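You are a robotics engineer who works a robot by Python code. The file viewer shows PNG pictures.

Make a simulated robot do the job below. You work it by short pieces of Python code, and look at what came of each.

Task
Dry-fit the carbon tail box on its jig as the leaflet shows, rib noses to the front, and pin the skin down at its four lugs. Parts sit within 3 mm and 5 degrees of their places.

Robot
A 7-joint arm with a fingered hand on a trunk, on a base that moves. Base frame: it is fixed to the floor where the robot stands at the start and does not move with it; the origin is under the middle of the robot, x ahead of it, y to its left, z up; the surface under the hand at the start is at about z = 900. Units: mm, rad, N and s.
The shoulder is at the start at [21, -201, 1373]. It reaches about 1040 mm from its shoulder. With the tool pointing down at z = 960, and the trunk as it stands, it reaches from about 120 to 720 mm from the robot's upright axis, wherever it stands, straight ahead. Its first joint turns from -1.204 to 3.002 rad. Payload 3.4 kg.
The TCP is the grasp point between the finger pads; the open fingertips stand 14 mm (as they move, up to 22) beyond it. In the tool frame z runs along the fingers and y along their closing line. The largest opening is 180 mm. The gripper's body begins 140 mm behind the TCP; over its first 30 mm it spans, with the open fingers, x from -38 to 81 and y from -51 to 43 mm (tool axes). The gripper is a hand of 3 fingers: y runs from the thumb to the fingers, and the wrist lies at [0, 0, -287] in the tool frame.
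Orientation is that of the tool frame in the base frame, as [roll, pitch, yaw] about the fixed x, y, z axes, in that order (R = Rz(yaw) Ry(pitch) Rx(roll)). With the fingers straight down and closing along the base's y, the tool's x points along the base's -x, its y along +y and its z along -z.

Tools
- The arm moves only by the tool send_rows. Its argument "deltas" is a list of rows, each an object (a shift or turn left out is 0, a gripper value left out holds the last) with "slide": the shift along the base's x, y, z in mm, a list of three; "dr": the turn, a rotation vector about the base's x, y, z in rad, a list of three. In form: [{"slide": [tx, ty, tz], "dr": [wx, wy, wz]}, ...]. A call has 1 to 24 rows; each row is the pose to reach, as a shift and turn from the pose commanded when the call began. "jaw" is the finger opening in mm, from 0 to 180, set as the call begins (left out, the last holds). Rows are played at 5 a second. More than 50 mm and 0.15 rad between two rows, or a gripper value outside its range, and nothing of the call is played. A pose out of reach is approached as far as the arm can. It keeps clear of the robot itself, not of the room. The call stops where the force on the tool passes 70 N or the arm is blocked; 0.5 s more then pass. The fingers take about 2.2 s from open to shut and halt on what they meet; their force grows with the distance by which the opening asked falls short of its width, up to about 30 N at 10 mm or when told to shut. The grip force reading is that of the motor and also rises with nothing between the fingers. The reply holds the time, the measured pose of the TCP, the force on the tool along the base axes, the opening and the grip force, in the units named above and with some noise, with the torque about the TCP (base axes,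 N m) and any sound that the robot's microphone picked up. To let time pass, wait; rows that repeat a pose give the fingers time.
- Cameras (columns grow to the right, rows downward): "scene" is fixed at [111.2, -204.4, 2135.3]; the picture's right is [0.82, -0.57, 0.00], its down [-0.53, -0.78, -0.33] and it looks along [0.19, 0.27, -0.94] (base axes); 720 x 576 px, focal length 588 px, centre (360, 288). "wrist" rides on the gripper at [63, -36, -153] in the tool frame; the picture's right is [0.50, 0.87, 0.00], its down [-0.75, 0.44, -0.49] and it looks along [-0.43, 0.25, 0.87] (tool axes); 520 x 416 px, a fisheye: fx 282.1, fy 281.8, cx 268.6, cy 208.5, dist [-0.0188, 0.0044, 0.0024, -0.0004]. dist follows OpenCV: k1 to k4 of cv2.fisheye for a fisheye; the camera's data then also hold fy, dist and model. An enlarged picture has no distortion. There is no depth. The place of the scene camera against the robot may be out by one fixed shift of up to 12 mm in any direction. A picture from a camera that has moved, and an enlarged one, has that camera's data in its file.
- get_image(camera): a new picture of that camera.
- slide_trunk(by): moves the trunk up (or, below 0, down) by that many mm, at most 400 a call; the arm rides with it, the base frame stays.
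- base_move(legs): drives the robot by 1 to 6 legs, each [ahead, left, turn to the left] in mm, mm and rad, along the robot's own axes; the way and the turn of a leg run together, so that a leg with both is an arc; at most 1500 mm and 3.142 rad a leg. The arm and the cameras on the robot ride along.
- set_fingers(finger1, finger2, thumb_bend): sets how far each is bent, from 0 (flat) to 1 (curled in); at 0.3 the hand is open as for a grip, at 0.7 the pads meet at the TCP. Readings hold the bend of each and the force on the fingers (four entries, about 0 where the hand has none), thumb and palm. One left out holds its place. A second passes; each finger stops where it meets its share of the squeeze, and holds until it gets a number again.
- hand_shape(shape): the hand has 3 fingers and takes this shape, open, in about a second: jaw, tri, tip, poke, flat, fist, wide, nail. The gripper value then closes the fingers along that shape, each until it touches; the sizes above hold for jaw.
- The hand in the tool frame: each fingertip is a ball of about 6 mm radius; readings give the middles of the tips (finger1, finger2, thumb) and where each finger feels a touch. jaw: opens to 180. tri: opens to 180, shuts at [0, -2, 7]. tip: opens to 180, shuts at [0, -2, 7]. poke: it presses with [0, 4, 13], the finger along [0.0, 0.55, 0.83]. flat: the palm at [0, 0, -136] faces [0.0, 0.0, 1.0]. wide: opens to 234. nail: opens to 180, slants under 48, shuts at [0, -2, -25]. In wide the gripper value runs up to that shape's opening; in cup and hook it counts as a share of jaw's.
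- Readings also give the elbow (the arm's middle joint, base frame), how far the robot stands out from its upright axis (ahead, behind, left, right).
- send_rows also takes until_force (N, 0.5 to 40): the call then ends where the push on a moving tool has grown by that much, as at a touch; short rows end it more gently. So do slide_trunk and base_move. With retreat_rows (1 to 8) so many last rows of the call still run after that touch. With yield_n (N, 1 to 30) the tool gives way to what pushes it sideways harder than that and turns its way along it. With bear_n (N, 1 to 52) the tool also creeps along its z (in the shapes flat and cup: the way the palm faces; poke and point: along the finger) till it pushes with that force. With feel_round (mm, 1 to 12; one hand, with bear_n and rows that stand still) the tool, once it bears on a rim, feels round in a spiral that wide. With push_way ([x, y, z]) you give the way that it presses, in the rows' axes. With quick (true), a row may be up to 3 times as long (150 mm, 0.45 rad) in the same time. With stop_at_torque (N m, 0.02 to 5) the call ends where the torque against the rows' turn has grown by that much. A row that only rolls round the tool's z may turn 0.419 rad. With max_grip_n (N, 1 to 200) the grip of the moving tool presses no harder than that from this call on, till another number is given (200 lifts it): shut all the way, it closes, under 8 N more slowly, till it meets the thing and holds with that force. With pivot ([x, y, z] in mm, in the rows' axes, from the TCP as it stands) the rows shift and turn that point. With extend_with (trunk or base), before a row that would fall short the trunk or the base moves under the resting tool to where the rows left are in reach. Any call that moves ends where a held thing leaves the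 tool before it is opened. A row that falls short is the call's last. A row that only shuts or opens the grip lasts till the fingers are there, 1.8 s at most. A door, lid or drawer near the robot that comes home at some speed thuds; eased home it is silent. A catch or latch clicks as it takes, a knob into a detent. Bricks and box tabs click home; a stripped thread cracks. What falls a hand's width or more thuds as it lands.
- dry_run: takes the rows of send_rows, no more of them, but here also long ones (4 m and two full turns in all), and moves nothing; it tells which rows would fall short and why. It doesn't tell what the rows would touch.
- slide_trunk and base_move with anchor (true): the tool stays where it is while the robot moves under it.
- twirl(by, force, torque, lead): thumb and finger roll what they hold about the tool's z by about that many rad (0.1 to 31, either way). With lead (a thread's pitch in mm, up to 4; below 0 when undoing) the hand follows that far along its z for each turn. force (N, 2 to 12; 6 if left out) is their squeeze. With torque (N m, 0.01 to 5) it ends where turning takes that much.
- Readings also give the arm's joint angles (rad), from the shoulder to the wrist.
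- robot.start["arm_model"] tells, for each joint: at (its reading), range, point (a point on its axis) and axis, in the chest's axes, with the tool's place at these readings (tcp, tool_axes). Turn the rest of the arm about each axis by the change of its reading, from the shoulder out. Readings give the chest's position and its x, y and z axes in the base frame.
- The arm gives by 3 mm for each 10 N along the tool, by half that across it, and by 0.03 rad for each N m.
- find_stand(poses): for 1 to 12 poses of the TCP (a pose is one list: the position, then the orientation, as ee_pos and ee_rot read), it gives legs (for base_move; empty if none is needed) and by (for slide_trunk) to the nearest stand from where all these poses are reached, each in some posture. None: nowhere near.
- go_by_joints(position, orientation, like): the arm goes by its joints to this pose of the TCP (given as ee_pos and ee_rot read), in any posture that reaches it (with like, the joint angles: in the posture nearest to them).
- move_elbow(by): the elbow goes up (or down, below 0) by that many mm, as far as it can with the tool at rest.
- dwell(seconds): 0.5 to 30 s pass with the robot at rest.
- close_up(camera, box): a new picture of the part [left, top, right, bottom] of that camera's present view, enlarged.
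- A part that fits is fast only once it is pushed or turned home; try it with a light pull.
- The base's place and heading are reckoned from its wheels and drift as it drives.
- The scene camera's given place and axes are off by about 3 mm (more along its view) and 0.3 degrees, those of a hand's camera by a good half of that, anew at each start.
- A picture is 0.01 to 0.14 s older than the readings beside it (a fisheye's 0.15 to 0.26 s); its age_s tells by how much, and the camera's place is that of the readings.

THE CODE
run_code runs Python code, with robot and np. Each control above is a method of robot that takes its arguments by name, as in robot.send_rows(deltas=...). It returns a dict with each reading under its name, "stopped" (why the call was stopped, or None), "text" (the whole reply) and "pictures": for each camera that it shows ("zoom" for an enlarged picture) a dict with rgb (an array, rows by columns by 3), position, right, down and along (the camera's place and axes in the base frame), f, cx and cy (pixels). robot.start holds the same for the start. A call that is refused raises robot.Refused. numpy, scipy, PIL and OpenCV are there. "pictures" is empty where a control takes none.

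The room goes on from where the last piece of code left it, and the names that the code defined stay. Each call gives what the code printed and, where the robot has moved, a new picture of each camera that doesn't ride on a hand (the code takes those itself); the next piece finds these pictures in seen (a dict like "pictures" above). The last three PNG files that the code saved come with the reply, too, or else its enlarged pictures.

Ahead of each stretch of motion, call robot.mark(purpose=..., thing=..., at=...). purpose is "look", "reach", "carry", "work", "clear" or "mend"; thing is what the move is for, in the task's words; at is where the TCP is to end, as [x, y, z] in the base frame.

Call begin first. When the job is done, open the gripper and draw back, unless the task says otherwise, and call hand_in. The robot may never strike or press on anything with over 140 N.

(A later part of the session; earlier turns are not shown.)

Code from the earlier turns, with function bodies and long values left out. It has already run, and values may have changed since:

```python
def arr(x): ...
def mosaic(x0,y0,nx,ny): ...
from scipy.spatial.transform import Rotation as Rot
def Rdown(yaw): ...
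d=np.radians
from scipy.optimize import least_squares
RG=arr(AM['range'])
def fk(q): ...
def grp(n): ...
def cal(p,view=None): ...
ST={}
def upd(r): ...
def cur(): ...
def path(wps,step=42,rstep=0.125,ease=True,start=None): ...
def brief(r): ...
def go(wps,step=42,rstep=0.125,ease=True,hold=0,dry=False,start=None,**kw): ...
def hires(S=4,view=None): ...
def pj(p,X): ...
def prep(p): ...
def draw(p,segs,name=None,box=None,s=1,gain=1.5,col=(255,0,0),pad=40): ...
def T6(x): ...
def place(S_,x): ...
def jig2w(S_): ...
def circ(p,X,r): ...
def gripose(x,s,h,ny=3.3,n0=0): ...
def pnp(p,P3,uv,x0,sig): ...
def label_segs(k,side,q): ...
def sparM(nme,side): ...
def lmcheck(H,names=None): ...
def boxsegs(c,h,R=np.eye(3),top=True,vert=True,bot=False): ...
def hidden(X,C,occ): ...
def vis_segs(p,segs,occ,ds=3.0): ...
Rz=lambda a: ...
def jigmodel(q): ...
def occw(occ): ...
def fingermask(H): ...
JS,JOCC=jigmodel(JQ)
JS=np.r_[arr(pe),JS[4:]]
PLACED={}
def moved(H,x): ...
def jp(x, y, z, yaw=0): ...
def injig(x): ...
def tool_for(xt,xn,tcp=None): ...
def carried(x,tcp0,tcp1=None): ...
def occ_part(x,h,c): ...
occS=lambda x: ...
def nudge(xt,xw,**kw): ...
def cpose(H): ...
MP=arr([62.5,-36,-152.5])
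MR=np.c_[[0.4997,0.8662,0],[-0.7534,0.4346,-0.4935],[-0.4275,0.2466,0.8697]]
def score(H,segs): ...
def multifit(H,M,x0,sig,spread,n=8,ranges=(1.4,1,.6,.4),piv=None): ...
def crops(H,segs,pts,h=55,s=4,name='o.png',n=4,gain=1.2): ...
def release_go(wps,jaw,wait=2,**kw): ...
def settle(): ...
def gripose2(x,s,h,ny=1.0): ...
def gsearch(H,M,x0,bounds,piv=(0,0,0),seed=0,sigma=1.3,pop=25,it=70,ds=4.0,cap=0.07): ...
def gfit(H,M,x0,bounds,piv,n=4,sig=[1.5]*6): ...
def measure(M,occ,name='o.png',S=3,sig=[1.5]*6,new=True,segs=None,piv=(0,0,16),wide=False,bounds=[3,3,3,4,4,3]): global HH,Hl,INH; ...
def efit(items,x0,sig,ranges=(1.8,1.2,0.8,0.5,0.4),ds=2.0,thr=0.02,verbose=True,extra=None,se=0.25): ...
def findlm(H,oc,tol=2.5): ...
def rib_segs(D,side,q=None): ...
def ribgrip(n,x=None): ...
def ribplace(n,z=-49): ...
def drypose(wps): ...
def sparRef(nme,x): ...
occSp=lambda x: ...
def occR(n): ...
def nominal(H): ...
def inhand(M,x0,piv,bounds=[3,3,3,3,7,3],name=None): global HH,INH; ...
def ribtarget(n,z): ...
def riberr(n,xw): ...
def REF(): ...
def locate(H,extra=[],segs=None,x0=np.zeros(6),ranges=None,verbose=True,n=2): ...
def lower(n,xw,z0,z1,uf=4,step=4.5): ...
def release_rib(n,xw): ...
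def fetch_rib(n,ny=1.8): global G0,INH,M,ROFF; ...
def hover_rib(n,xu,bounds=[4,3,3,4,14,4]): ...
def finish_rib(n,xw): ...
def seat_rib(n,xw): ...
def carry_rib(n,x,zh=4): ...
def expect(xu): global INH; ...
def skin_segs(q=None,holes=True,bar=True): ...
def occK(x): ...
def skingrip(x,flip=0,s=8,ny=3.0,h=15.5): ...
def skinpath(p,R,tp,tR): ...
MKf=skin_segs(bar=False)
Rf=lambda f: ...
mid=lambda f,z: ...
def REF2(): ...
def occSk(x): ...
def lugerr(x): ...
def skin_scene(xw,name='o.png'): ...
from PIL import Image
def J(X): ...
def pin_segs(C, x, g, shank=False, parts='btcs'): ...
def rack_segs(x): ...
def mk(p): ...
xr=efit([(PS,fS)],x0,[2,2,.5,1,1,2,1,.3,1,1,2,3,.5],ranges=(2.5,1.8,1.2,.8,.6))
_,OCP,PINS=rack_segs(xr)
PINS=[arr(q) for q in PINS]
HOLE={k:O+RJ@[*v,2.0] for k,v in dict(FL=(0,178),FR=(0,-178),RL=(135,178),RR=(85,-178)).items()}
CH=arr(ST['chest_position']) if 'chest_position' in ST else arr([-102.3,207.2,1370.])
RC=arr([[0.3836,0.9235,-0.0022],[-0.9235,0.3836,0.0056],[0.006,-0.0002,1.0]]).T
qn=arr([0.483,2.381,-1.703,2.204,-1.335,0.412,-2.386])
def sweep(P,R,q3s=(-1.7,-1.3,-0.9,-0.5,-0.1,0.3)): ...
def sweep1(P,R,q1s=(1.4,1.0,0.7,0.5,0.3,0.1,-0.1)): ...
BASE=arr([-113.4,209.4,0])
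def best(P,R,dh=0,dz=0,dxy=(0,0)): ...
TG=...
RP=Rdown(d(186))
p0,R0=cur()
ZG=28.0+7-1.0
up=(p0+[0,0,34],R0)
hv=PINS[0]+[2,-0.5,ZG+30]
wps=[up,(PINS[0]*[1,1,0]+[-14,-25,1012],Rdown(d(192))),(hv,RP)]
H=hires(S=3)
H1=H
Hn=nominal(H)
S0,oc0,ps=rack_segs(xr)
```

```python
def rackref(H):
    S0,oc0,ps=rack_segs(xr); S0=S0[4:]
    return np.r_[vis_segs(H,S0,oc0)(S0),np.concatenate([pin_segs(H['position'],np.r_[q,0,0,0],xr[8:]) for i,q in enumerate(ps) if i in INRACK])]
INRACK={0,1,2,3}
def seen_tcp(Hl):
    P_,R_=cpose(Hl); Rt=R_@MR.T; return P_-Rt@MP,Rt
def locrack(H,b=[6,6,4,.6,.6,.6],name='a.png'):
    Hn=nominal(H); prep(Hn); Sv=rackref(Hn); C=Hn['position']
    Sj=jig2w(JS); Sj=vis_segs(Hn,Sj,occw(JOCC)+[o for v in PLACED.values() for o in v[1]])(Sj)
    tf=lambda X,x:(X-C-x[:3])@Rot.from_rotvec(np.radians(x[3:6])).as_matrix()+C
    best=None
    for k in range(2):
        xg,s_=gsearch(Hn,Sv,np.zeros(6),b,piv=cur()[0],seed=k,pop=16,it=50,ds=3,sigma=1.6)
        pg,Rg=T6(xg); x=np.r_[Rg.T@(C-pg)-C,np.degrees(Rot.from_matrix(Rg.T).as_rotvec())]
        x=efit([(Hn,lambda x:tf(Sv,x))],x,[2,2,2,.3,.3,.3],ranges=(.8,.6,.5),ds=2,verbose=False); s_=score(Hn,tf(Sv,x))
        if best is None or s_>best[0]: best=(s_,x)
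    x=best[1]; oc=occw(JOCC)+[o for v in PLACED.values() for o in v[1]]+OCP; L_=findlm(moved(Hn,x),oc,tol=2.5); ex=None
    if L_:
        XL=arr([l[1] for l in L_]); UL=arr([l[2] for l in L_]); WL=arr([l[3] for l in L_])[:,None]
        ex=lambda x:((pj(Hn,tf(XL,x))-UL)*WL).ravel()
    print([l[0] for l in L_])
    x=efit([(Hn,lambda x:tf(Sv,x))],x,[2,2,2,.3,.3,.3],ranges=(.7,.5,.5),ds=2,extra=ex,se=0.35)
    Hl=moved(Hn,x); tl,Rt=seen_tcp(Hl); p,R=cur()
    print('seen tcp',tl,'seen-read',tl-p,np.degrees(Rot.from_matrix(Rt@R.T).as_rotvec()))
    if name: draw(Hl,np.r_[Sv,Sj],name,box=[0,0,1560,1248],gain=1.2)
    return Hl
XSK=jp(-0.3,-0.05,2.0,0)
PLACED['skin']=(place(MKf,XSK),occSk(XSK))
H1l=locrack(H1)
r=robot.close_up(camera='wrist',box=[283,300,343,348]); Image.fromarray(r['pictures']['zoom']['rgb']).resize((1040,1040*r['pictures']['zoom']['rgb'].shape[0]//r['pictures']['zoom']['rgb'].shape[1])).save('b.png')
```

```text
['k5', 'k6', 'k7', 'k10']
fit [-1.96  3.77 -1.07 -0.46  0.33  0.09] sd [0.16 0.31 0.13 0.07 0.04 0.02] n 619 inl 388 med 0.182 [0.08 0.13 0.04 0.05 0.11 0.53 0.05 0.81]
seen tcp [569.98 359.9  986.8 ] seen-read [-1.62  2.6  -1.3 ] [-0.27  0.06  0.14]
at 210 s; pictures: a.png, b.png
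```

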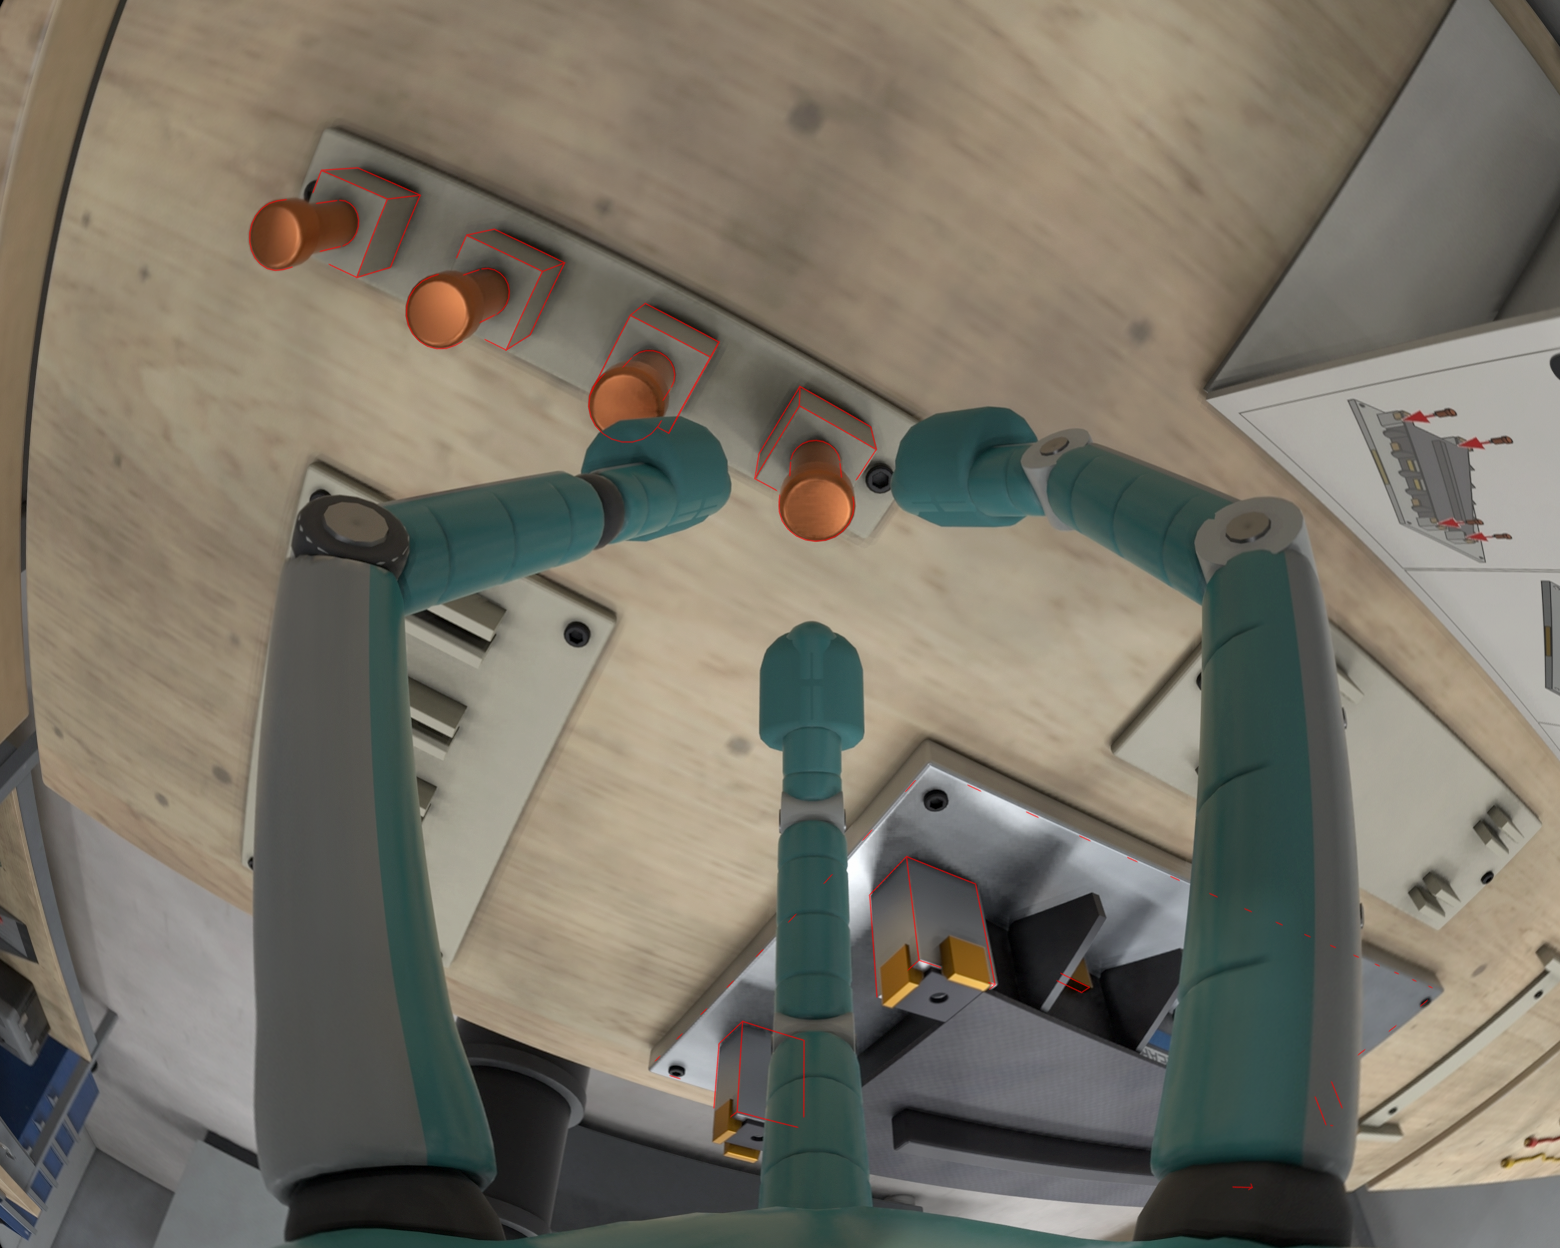

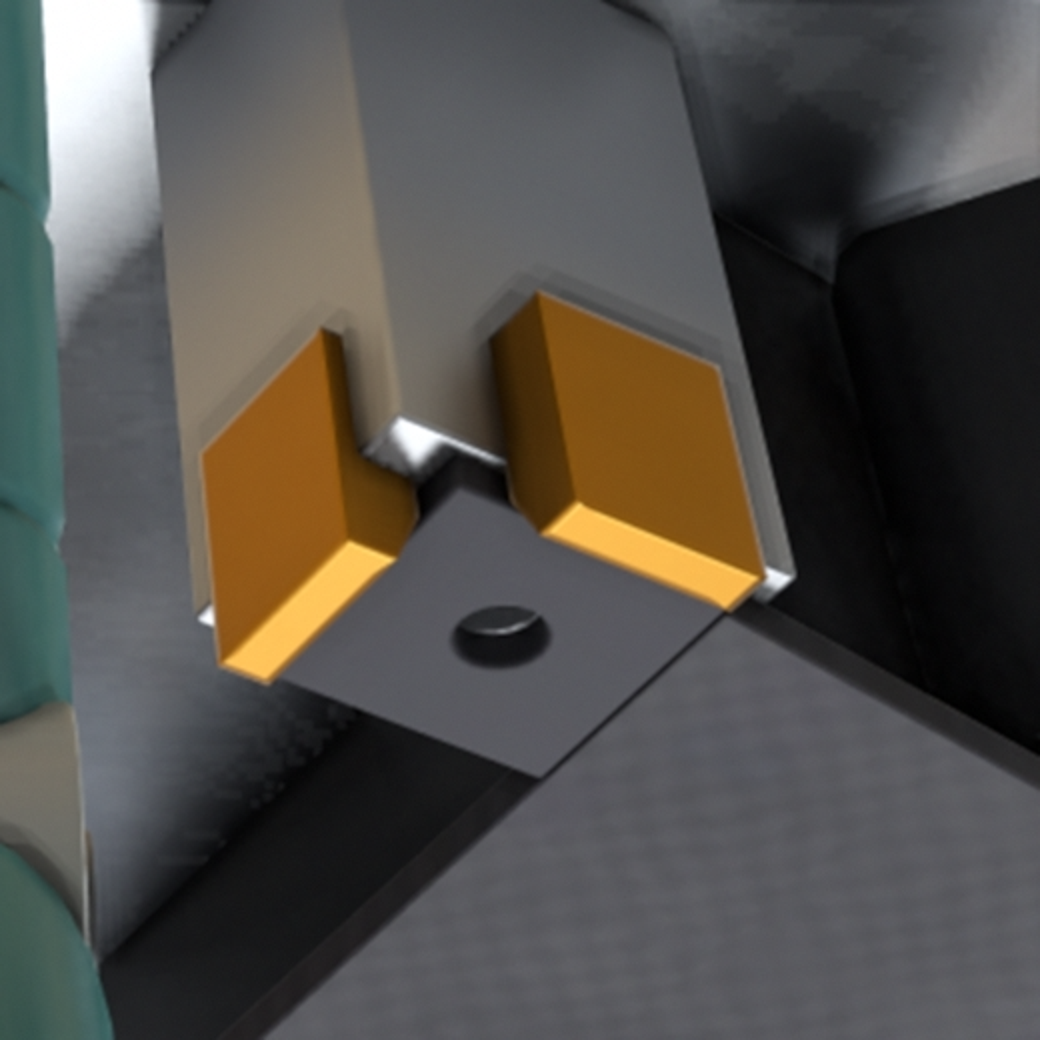

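```python
tl,Rt=seen_tcp(H1l); FT=arr(ST['fingertips']); print(FT)
def balls(off): return np.concatenate([circ(H1l,tl+Rt@(f+off),6.0) for f in FT])
draw(H1l,balls(arr([2,0,1.])),'a.png',box=[660,380,980,700],s=4,gain=1.8)
```

```text
[[ 22.8  13.1   7.6]
 [-22.4  12.5   7.3]
 [  0.7 -25.7   7.4]]
at 210 s; pictures: a.png
```

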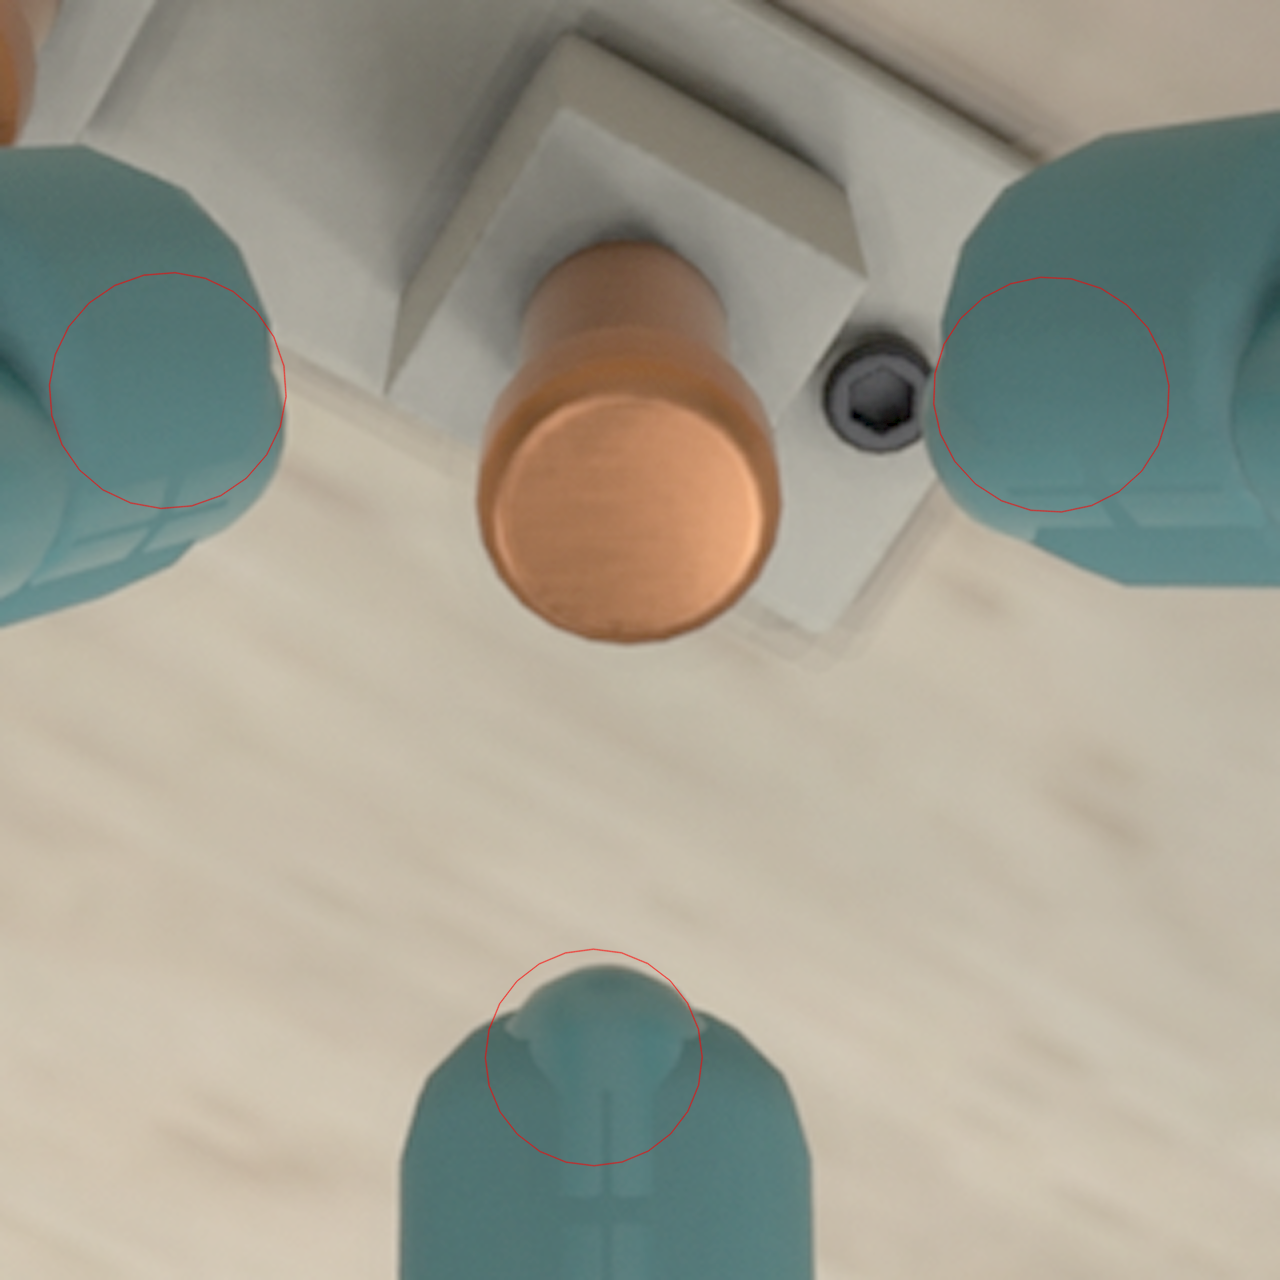

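```python
def ring(c,r,n=36): 
    t=np.linspace(0,2*np.pi,n+1); P_=arr(c)+r*np.c_[np.cos(t),np.sin(t),0*t]; return np.stack([P_[:-1],P_[1:]],1)
ims=[]
for k in (3,2):
    u,v=pj(H1l,PINS[k]+[0,0,18]); box=[u-70,v-60,u+70,v+60]
    ims.append(np.hstack([draw(H1l,np.zeros((0,2,3)),box=box,s=5,gain=1.4),draw(H1l,np.r_[ring(PINS[k]+[0,0,24],8.75),ring(PINS[k]+[0,0,32.3],7.2)],box=box,s=5,gain=1.4)]))
Image.fromarray(np.vstack(ims)).save('a.png')
```

```text
at 210 s; pictures: a.png
```

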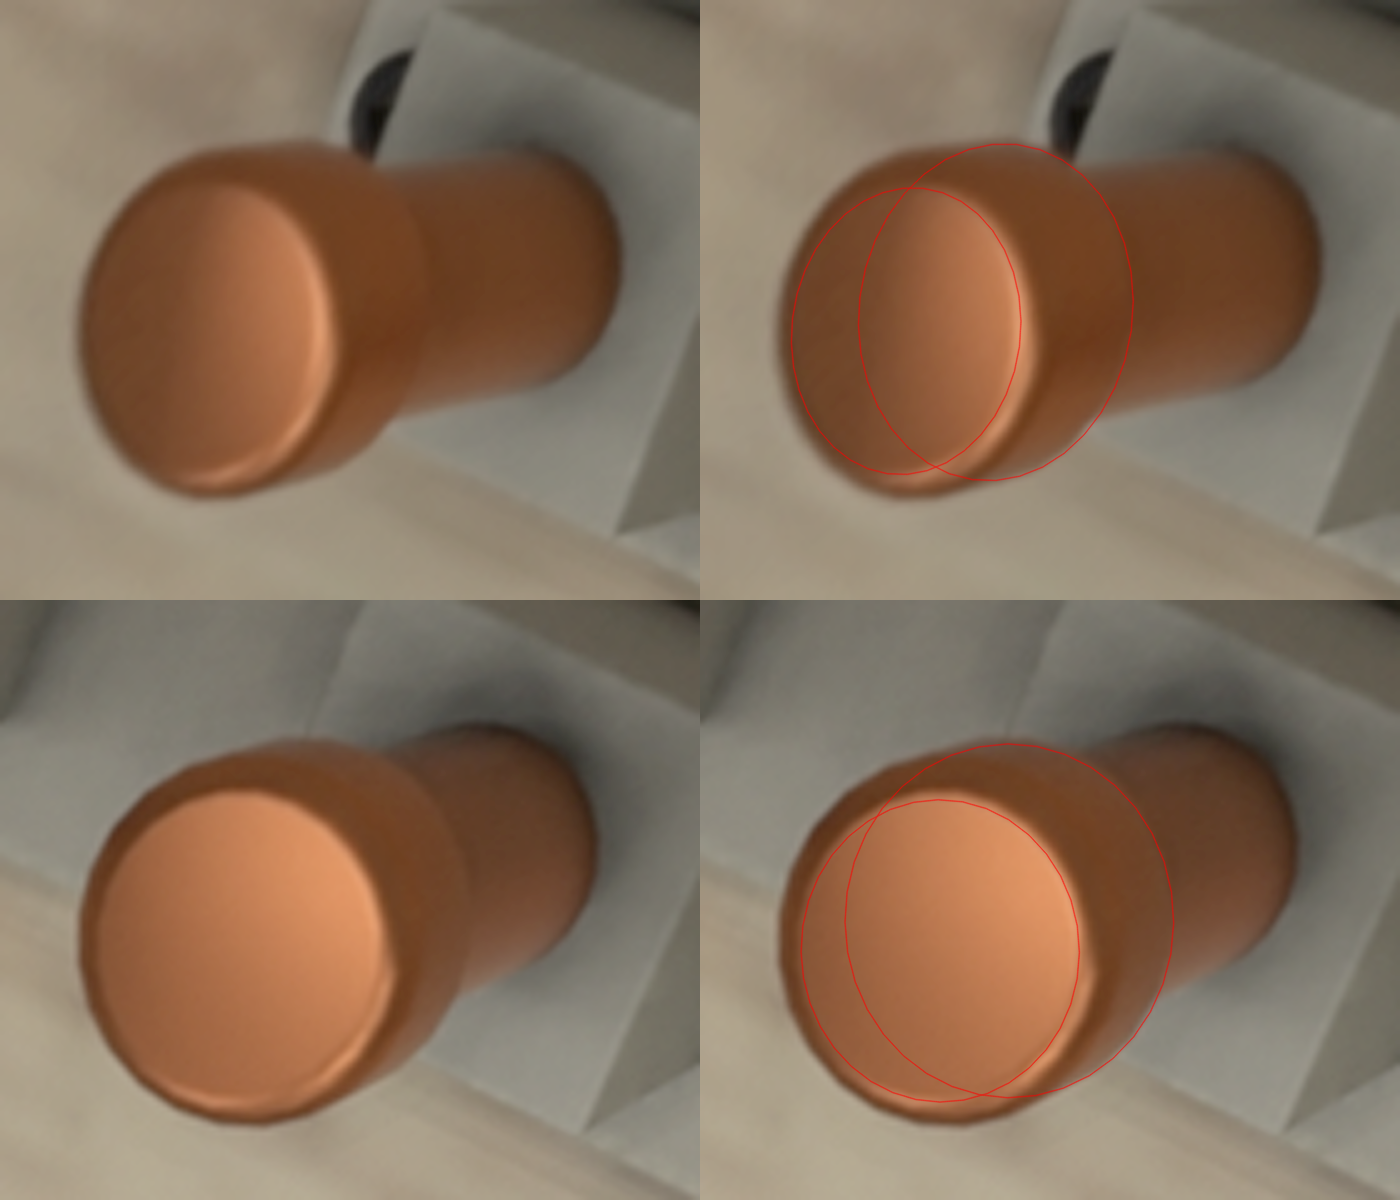

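```python
GC=arr([1.1,0.5,8.4])   # middle of the three tips, from the seen TCP, tool axes
def grip_target(k,Hl):
    tl,Rt=seen_tcp(Hl); p,R=cur()
    want=PINS[k]+[0,0,27.5]-RP@GC
    return p+(want-tl)
pt=grip_target(0,H1l); print(pt-cur()[0])
robot.mark(purpose='reach',thing='pin 1',at=[float(v) for v in pt])
p0=cur()[0]
r=go([(np.r_[pt[:2],p0[2]-12],RP),(pt,RP)],step=8,hold=2)
H2=hires(S=3); H2l=locrack(H2,b=[4,4,3,.6,.6,.6],name=None)
tl,Rt=seen_tcp(H2l); print('grip centre - pin',tl+Rt@GC-PINS[0])
draw(H2l,rackref(H2l),'a.png',box=[560,330,1060,730],s=2.5,gain=1.3)
```

```text
[ -0.55  -2.28 -27.53]
t 211.3 pos [570.2 356.1 960.7] yaw 185.79 z-axis*1e3 [7.5  5.38] F [0.0, 0.3, 0.5] M [-0.02, -0.01, 0.02] open 37.7 grip 0.1 stopped None
    mean force: [-0.11, -0.05, 0.09]
    finger forces: [0.1, 0.0, 0.0, 0.0, 0.0, 0.1]
    fingertips: [[22.8, 13.1, 7.6], [-22.4, 12.5, 7.3], [0.7, -25.7, 7.4]]
    joint angles: [-0.621, 2.21, -0.445, 1.613, -0.656, 0.585, -0.892]
    joints allow a turn about the tool's z of: [4.712, -2.443]
['sB1', 'k7', 'k10']
fit [-1.12  2.92 -1.61 -0.36  0.23  0.02] sd [0.09 0.23 0.12 0.06 0.03 0.02] n 615 inl 399 med 0.142 [0.07 0.05 0.12 0.5  0.04 0.96]
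seen tcp [569.23 357.66 958.98] seen-read [-0.97  1.56 -1.72] [-0.36  0.12  0.1 ]
grip centre - pin [-0.15  0.03 27.21]
at 211 s; pictures: scene, a.png
```

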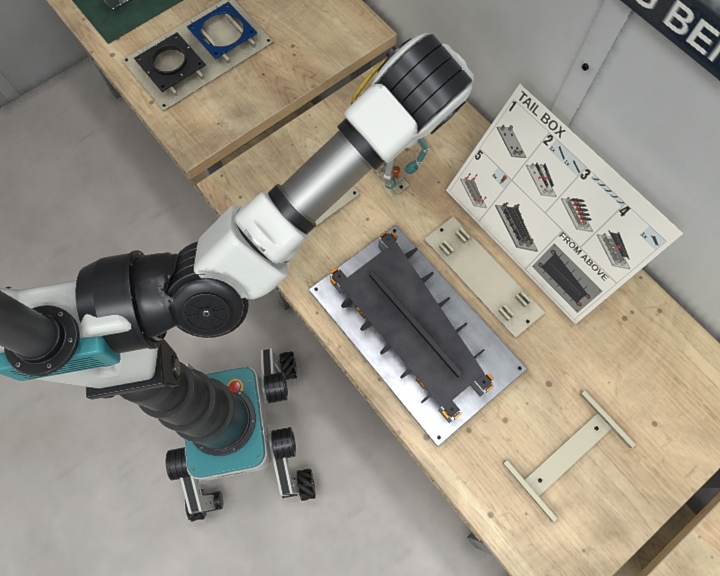

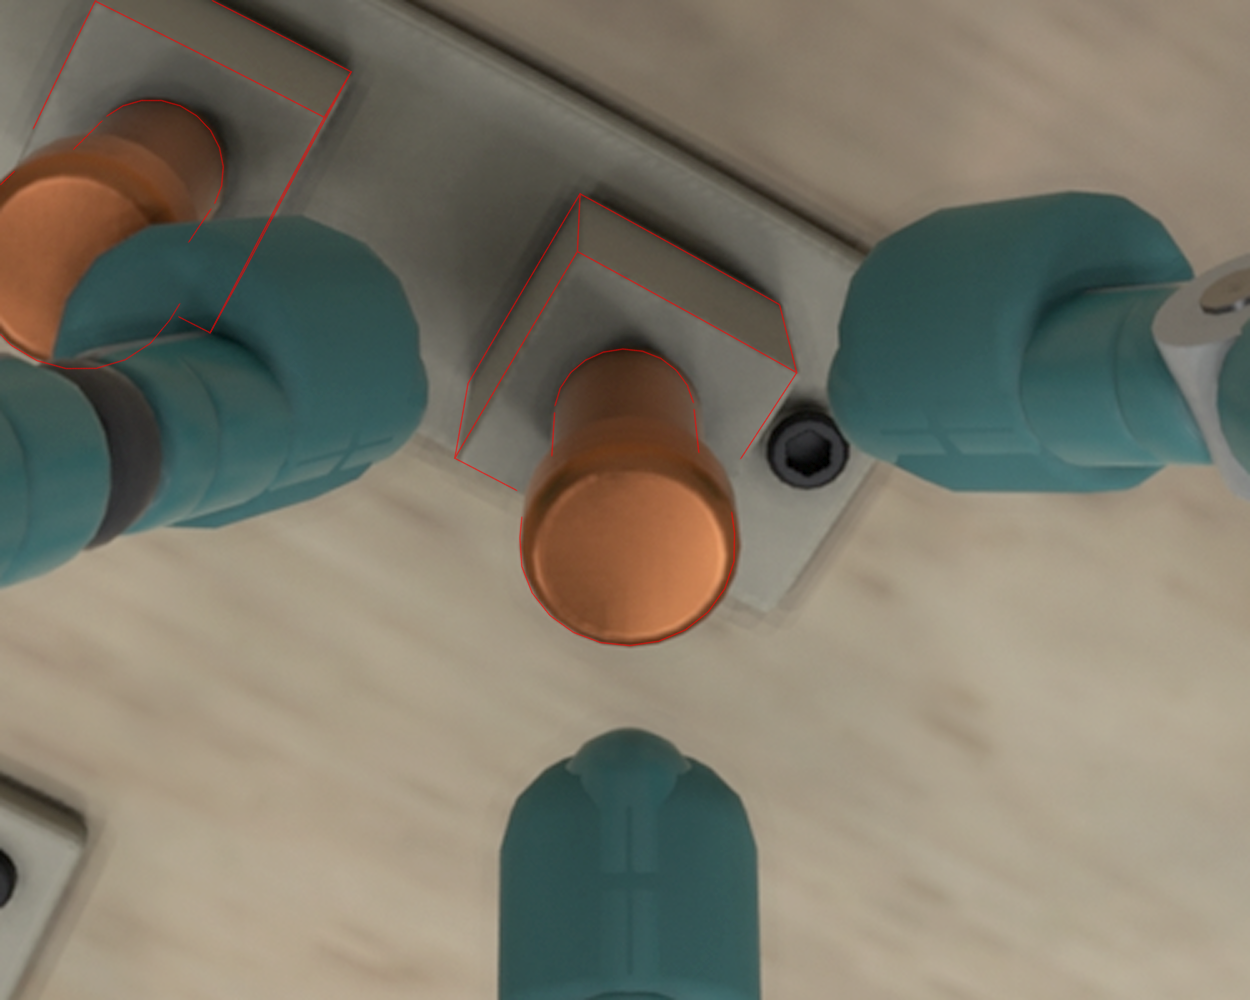

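```python
robot.mark(purpose='reach',thing='pin 1',at=[float(v) for v in cur()[0]])
r=upd(robot.send_rows(deltas=[{}]*3,jaw=0,max_grip_n=15)); brief(r)
H3=hires(S=3); H3l=locrack(H3,b=[4,4,3,.6,.6,.6],name=None)
tl,Rt=seen_tcp(H3l); print('grip centre - pin',tl+Rt@GC-PINS[0])
draw(H3l,rackref(H3l),'a.png',box=[560,330,1060,730],s=2.5,gain=1.3)
```

```text
t 212.8 pos [570.  356.1 960.4] yaw 185.79 z-axis*1e3 [7.5  5.38] F [0.2, -0.1, 0.2] M [0.01, 0.01, 0.01] open 11.5 grip 10.3 stopped None
    mean force: [-0.03, 0.17, 0.13]
    finger forces: [10.0, 8.9, 0.1, 0.0, 9.8, 0.0]
    fingertips: [[9.7, 7.2, 7.3], [-8.6, 4.8, 6.2], [-0.1, -8.5, 5.3]]
    touch: [[7.6, 5.4, 5.9], [-6.1, 4.5, 6.1], [-0.9, -5.9, 5.8]]
    joint angles: [-0.621, 2.208, -0.445, 1.613, -0.656, 0.585, -0.892]
    joints allow a turn about the tool's z of: [4.712, -2.443]
['sB1', 'k7', 'k10']
fit [-0.99  2.59 -1.81 -0.32  0.2   0.01] sd [0.09 0.22 0.12 0.06 0.03 0.02] n 550 inl 376 med 0.118 [0.06 0.04 0.02 0.5  0.02 0.98]
seen tcp [569.19 357.45 958.44] seen-read [-0.81  1.35 -1.96] [-0.32  0.1   0.09]
grip centre - pin [-0.19 -0.17 26.67]
at 213 s; pictures: scene, a.png
```

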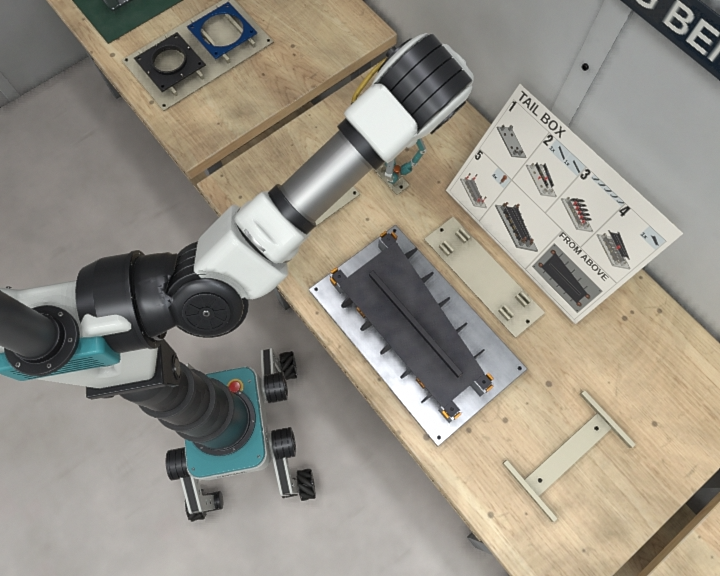

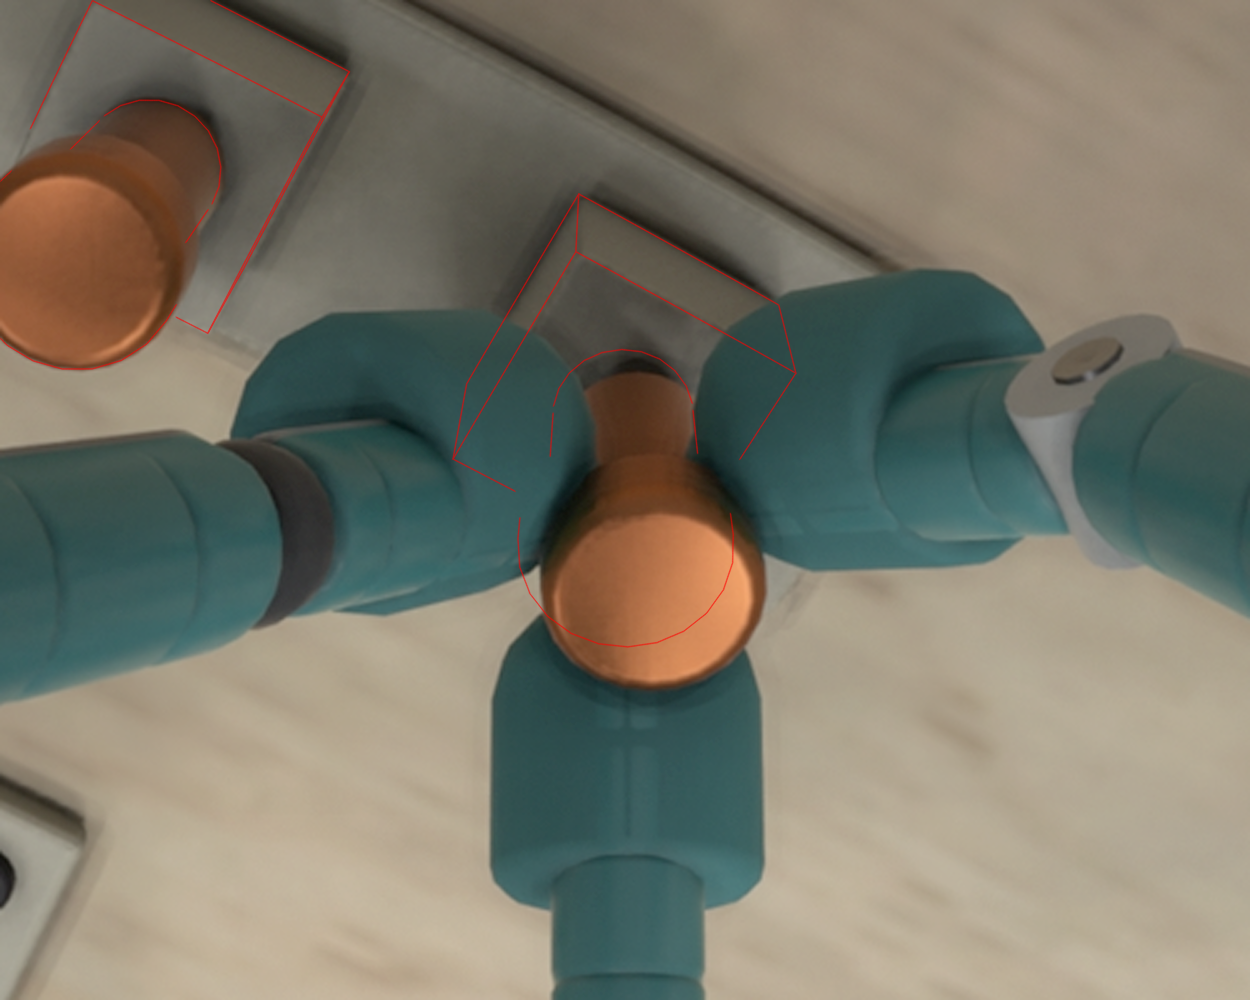

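```python
G=arr([6.6,8.9,24,32.2,1.5])
def pin_in(C,x,shank=False):
    rb,rc,hb,ht,fil=G; p,R=T6(x); c=R.T@(arr(C)-p); a0=np.arctan2(c[1],c[0]); Dh=np.hypot(c[0],c[1]); S_=[]
    P=lambda r,a,z:np.array([r*np.cos(a0+a),r*np.sin(a0+a),z])
    def arc(r,z,a,b,n=8):
        t=np.linspace(a,b,n+1)
        for i in range(n): S_.append([P(r*1.004,t[i],z),P(r*1.004,t[i+1],z)])
    arc(rb,0,-0.8,0.8,6)
    tc=np.arccos(min(rc/Dh,.99)); t=np.linspace(tc,2*np.pi-tc,13); pts=[]
    for a in t:
        e=P(1,a,0); q=e*(rc-fil)+[0,0,ht-fil]; v=c-q; ph=np.arctan2(-(v@e),v[2]); pts.append(q+fil*(e*np.cos(ph)+np.array([0,0,1.])*np.sin(ph)))
    for i in range(12): S_.append([pts[i],pts[i+1]])
    return arr(S_)@R.T+p
Hq=dict(H3l); Hq['mask']=np.zeros_like(H3l['mask'])
for z0 in (4,6,8):
    x0=np.r_[PINS[0]+[0.9,-1.3,z0],0,0,0]
    x=efit([(Hq,lambda x:pin_in(Hq['position'],x))],x0,[1.5,1.5,3,3,3,1e-3],ranges=(1.5,1,.6,.4),ds=1.0); print(x[:3]-PINS[0],x[3:5])
draw(Hq,np.r_[pin_in(Hq['position'],x),ring(PINS[0],3.5)],'a.png',box=[720,430,920,630],s=6,gain=1.6)
r=robot.close_up(camera='scene',box=[370,145,430,193]); Z=cal(r['pictures']['zoom'])
draw(Z,np.r_[pin_segs(Z['position'],x,G),rack_segs(xr)[0]],'b.png',box=[0,0,720,576],s=2,gain=1.3)
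```

```text
fit [571.03 355.79 928.03   0.93  -1.08   0.  ] sd [0.64 0.52 2.08 0.88 1.03 0.  ] n 54 inl 43 med 0.066 
[ 0.45 -1.45  4.65] [ 0.93 -1.08]
fit [571.16 356.28 929.26   1.06  -0.24   0.  ] sd [0.57 0.46 2.15 0.72 0.8  0.  ] n 54 inl 47 med 0.047 
[ 0.58 -0.96  5.89] [ 1.06 -0.24]
fit [571.53 356.62 930.67   2.28   0.24  -0.  ] sd [0.4  0.32 1.43 0.59 0.59 0.  ] n 54 inl 48 med 0.04 
[ 0.96 -0.62  7.29] [2.28 0.24]
at 213 s; pictures: a.png, b.png
```

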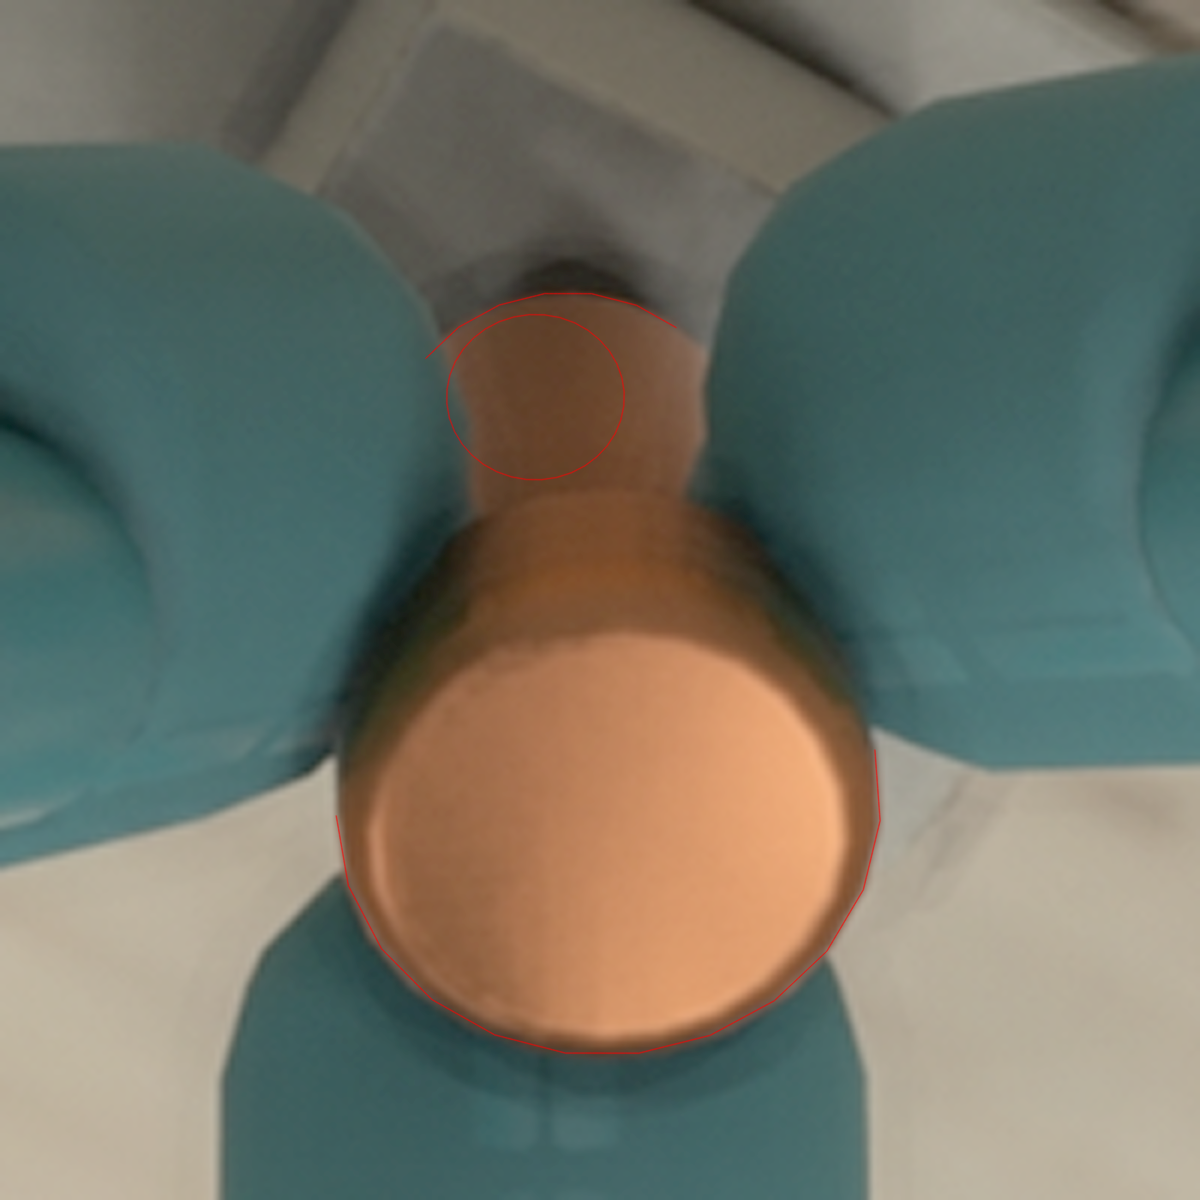

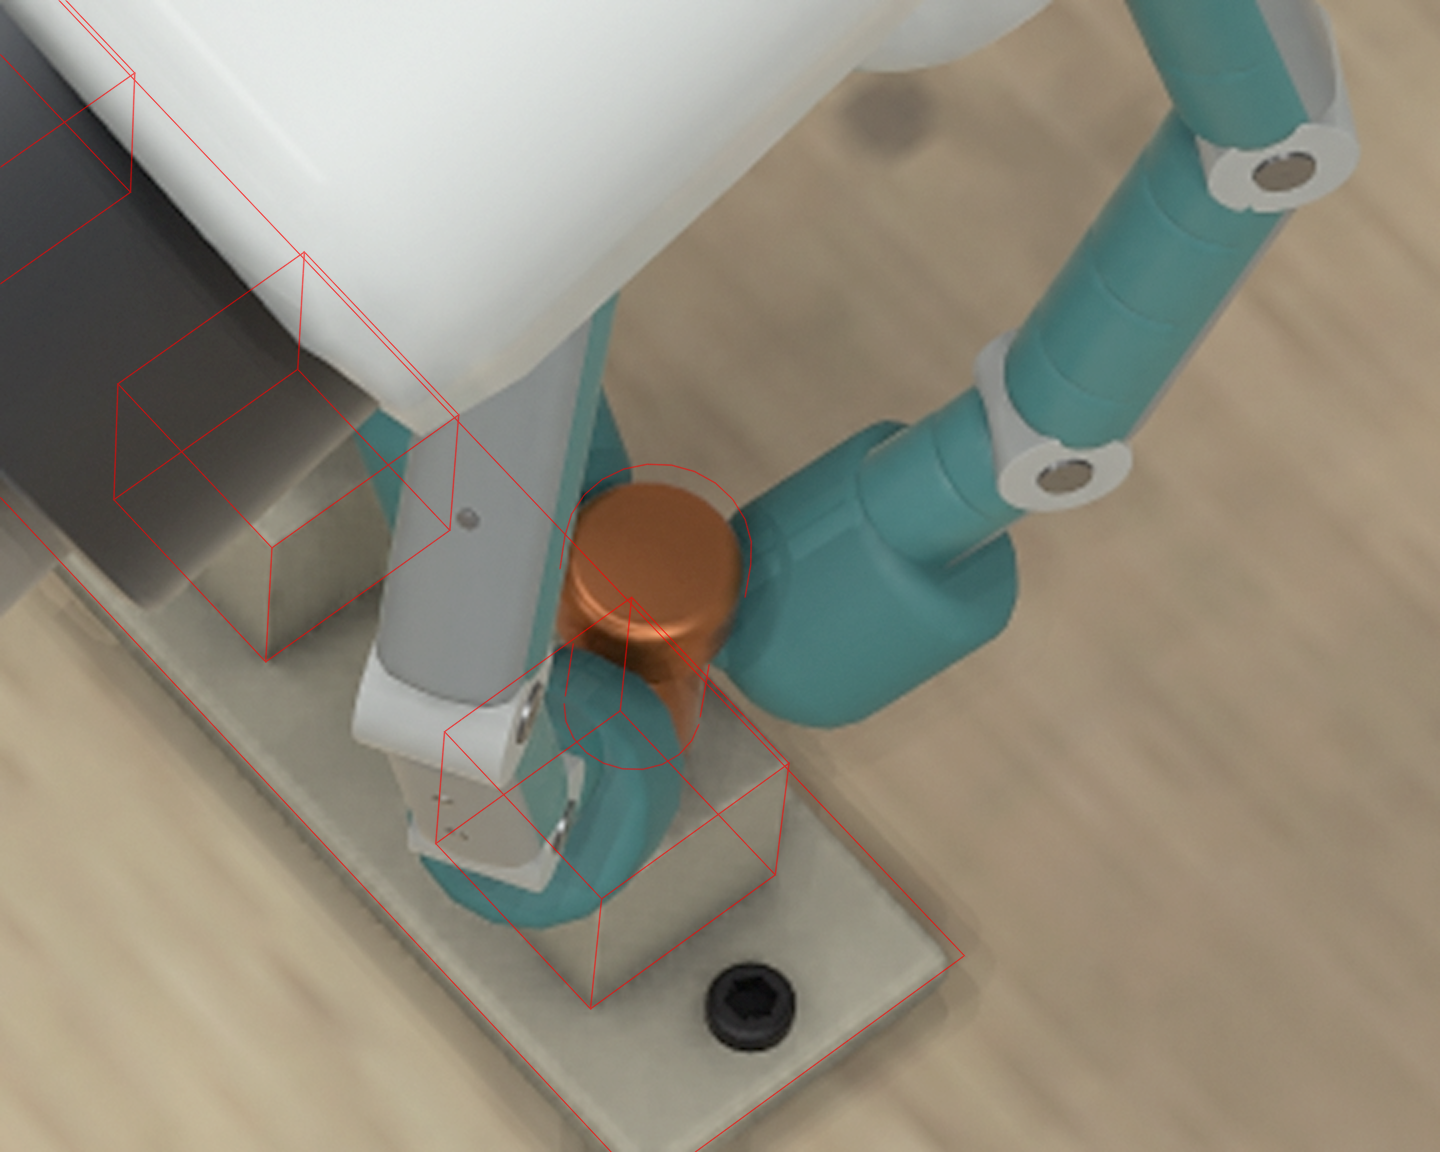

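```python
Z['mask']=np.zeros(Z['rgb'].shape[:2],bool); prep(Z); Z['mask'][:]=False
x0=np.r_[PINS[0]+[0.3,-1.3,4.5],0.9,-1,0]
x=efit([(Hq,lambda x:pin_in(Hq['position'],x)),(Z,lambda x:pin_in(Z['position'],x)[6:16])],x0,[1.5,1.5,3,3,3,1e-3],ranges=(1.2,.8,.6,.4),ds=1.0); print(x[:3]-PINS[0],x[3:5])
def totool(x,Hl):
    tl,Rt=seen_tcp(Hl); p,R=T6(x); return Rt.T@(p-tl),Rt.T@R[:,2]
print(totool(x,H3l))
XP=x; PINH=(x.copy(),cpose(H3l))
draw(Z,pin_segs(Z['position'],x,G),'b.png',box=[200,180,500,480],s=4,gain=1.3)
```

```text
fit [570.91 356.12 928.37   1.43  -0.46   0.  ] sd [0.13 0.15 0.1  0.34 0.3  0.  ] n 84 inl 76 med 0.057 
[ 0.33 -1.11  4.99] [ 1.43 -0.46]
(array([ 1.41,  1.47, 30.07]), array([-0.  ,  0.02, -1.  ]))
at 213 s; pictures: b.png
```

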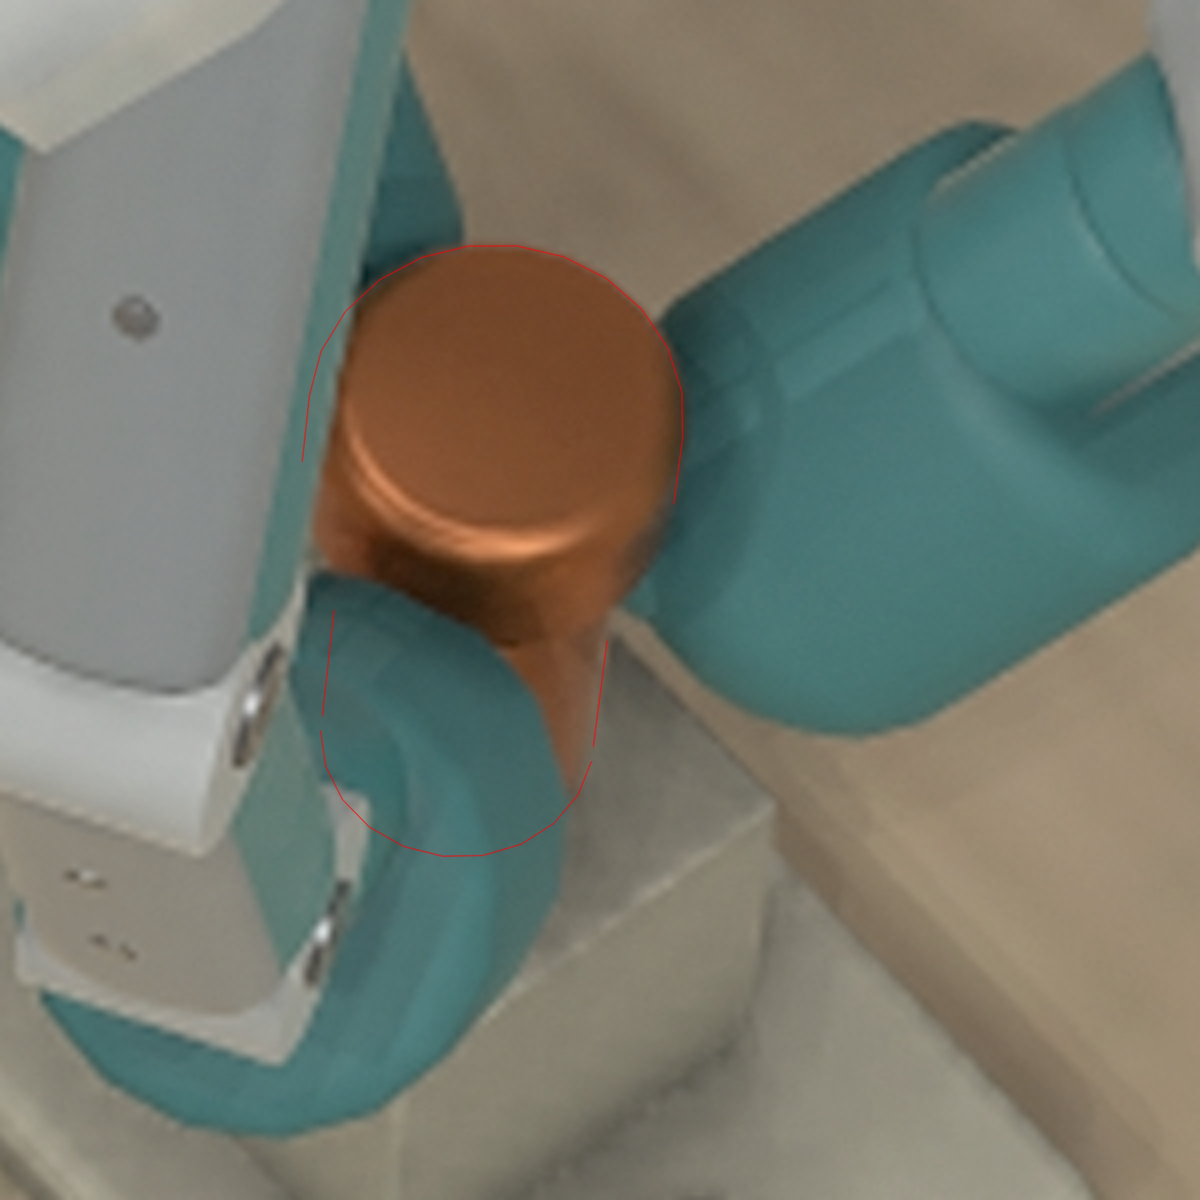

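```python
p0,R0=cur()
robot.mark(purpose='carry',thing='pin 1',at=[float(v) for v in HOLE['RR']+[0,0,31]])
rows=[dict(slide=[0,0,z]) for z in (3,8,14,22,35,50,63,70)]
r=upd(robot.send_rows(deltas=rows+[rows[-1]])); brief(r)
H4=hires(S=3); H4l=locrack(H4,b=[4,4,3,.6,.6,.6],name=None) if False else nominal(H4)
xc=carried(PINH[0],PINH[1],cpose(H4l))
draw(H4l,pin_in(H4l['position'],xc),'a.png',box=[720,430,920,630],s=6,gain=1.6)
r=robot.close_up(camera='scene',box=[370,135,430,183]); Z=cal(r['pictures']['zoom'])
draw(Z,np.zeros((0,2,3)),'b.png',box=[0,0,720,576],s=2,gain=1.3)
```

```text
t 215.0 pos [ 570.3  356.6 1030.3] yaw 185.79 z-axis*1e3 [7.5  5.38] F [-0.7, 0.1, -0.4] M [-0.01, -0.01, -0.01] open 12.0 grip 10.7 stopped None
    finger forces: [10.1, 8.5, 0.0, 0.0, 9.5, 0.0]
    fingertips: [[11.4, 5.9, 7.4], [-7.5, 4.7, 6.5], [-0.1, -8.5, 5.3]]
    touch: [[7.9, 4.9, 6.0], [-4.7, 4.2, 5.5], [0.2, -6.4, 6.3]]
    joint angles: [-0.428, 2.283, -0.539, 1.662, -0.63, 0.695, -0.909]
    joints allow a turn about the tool's z of: [4.538, -2.443]
at 215 s; pictures: scene, a.png, b.png
```

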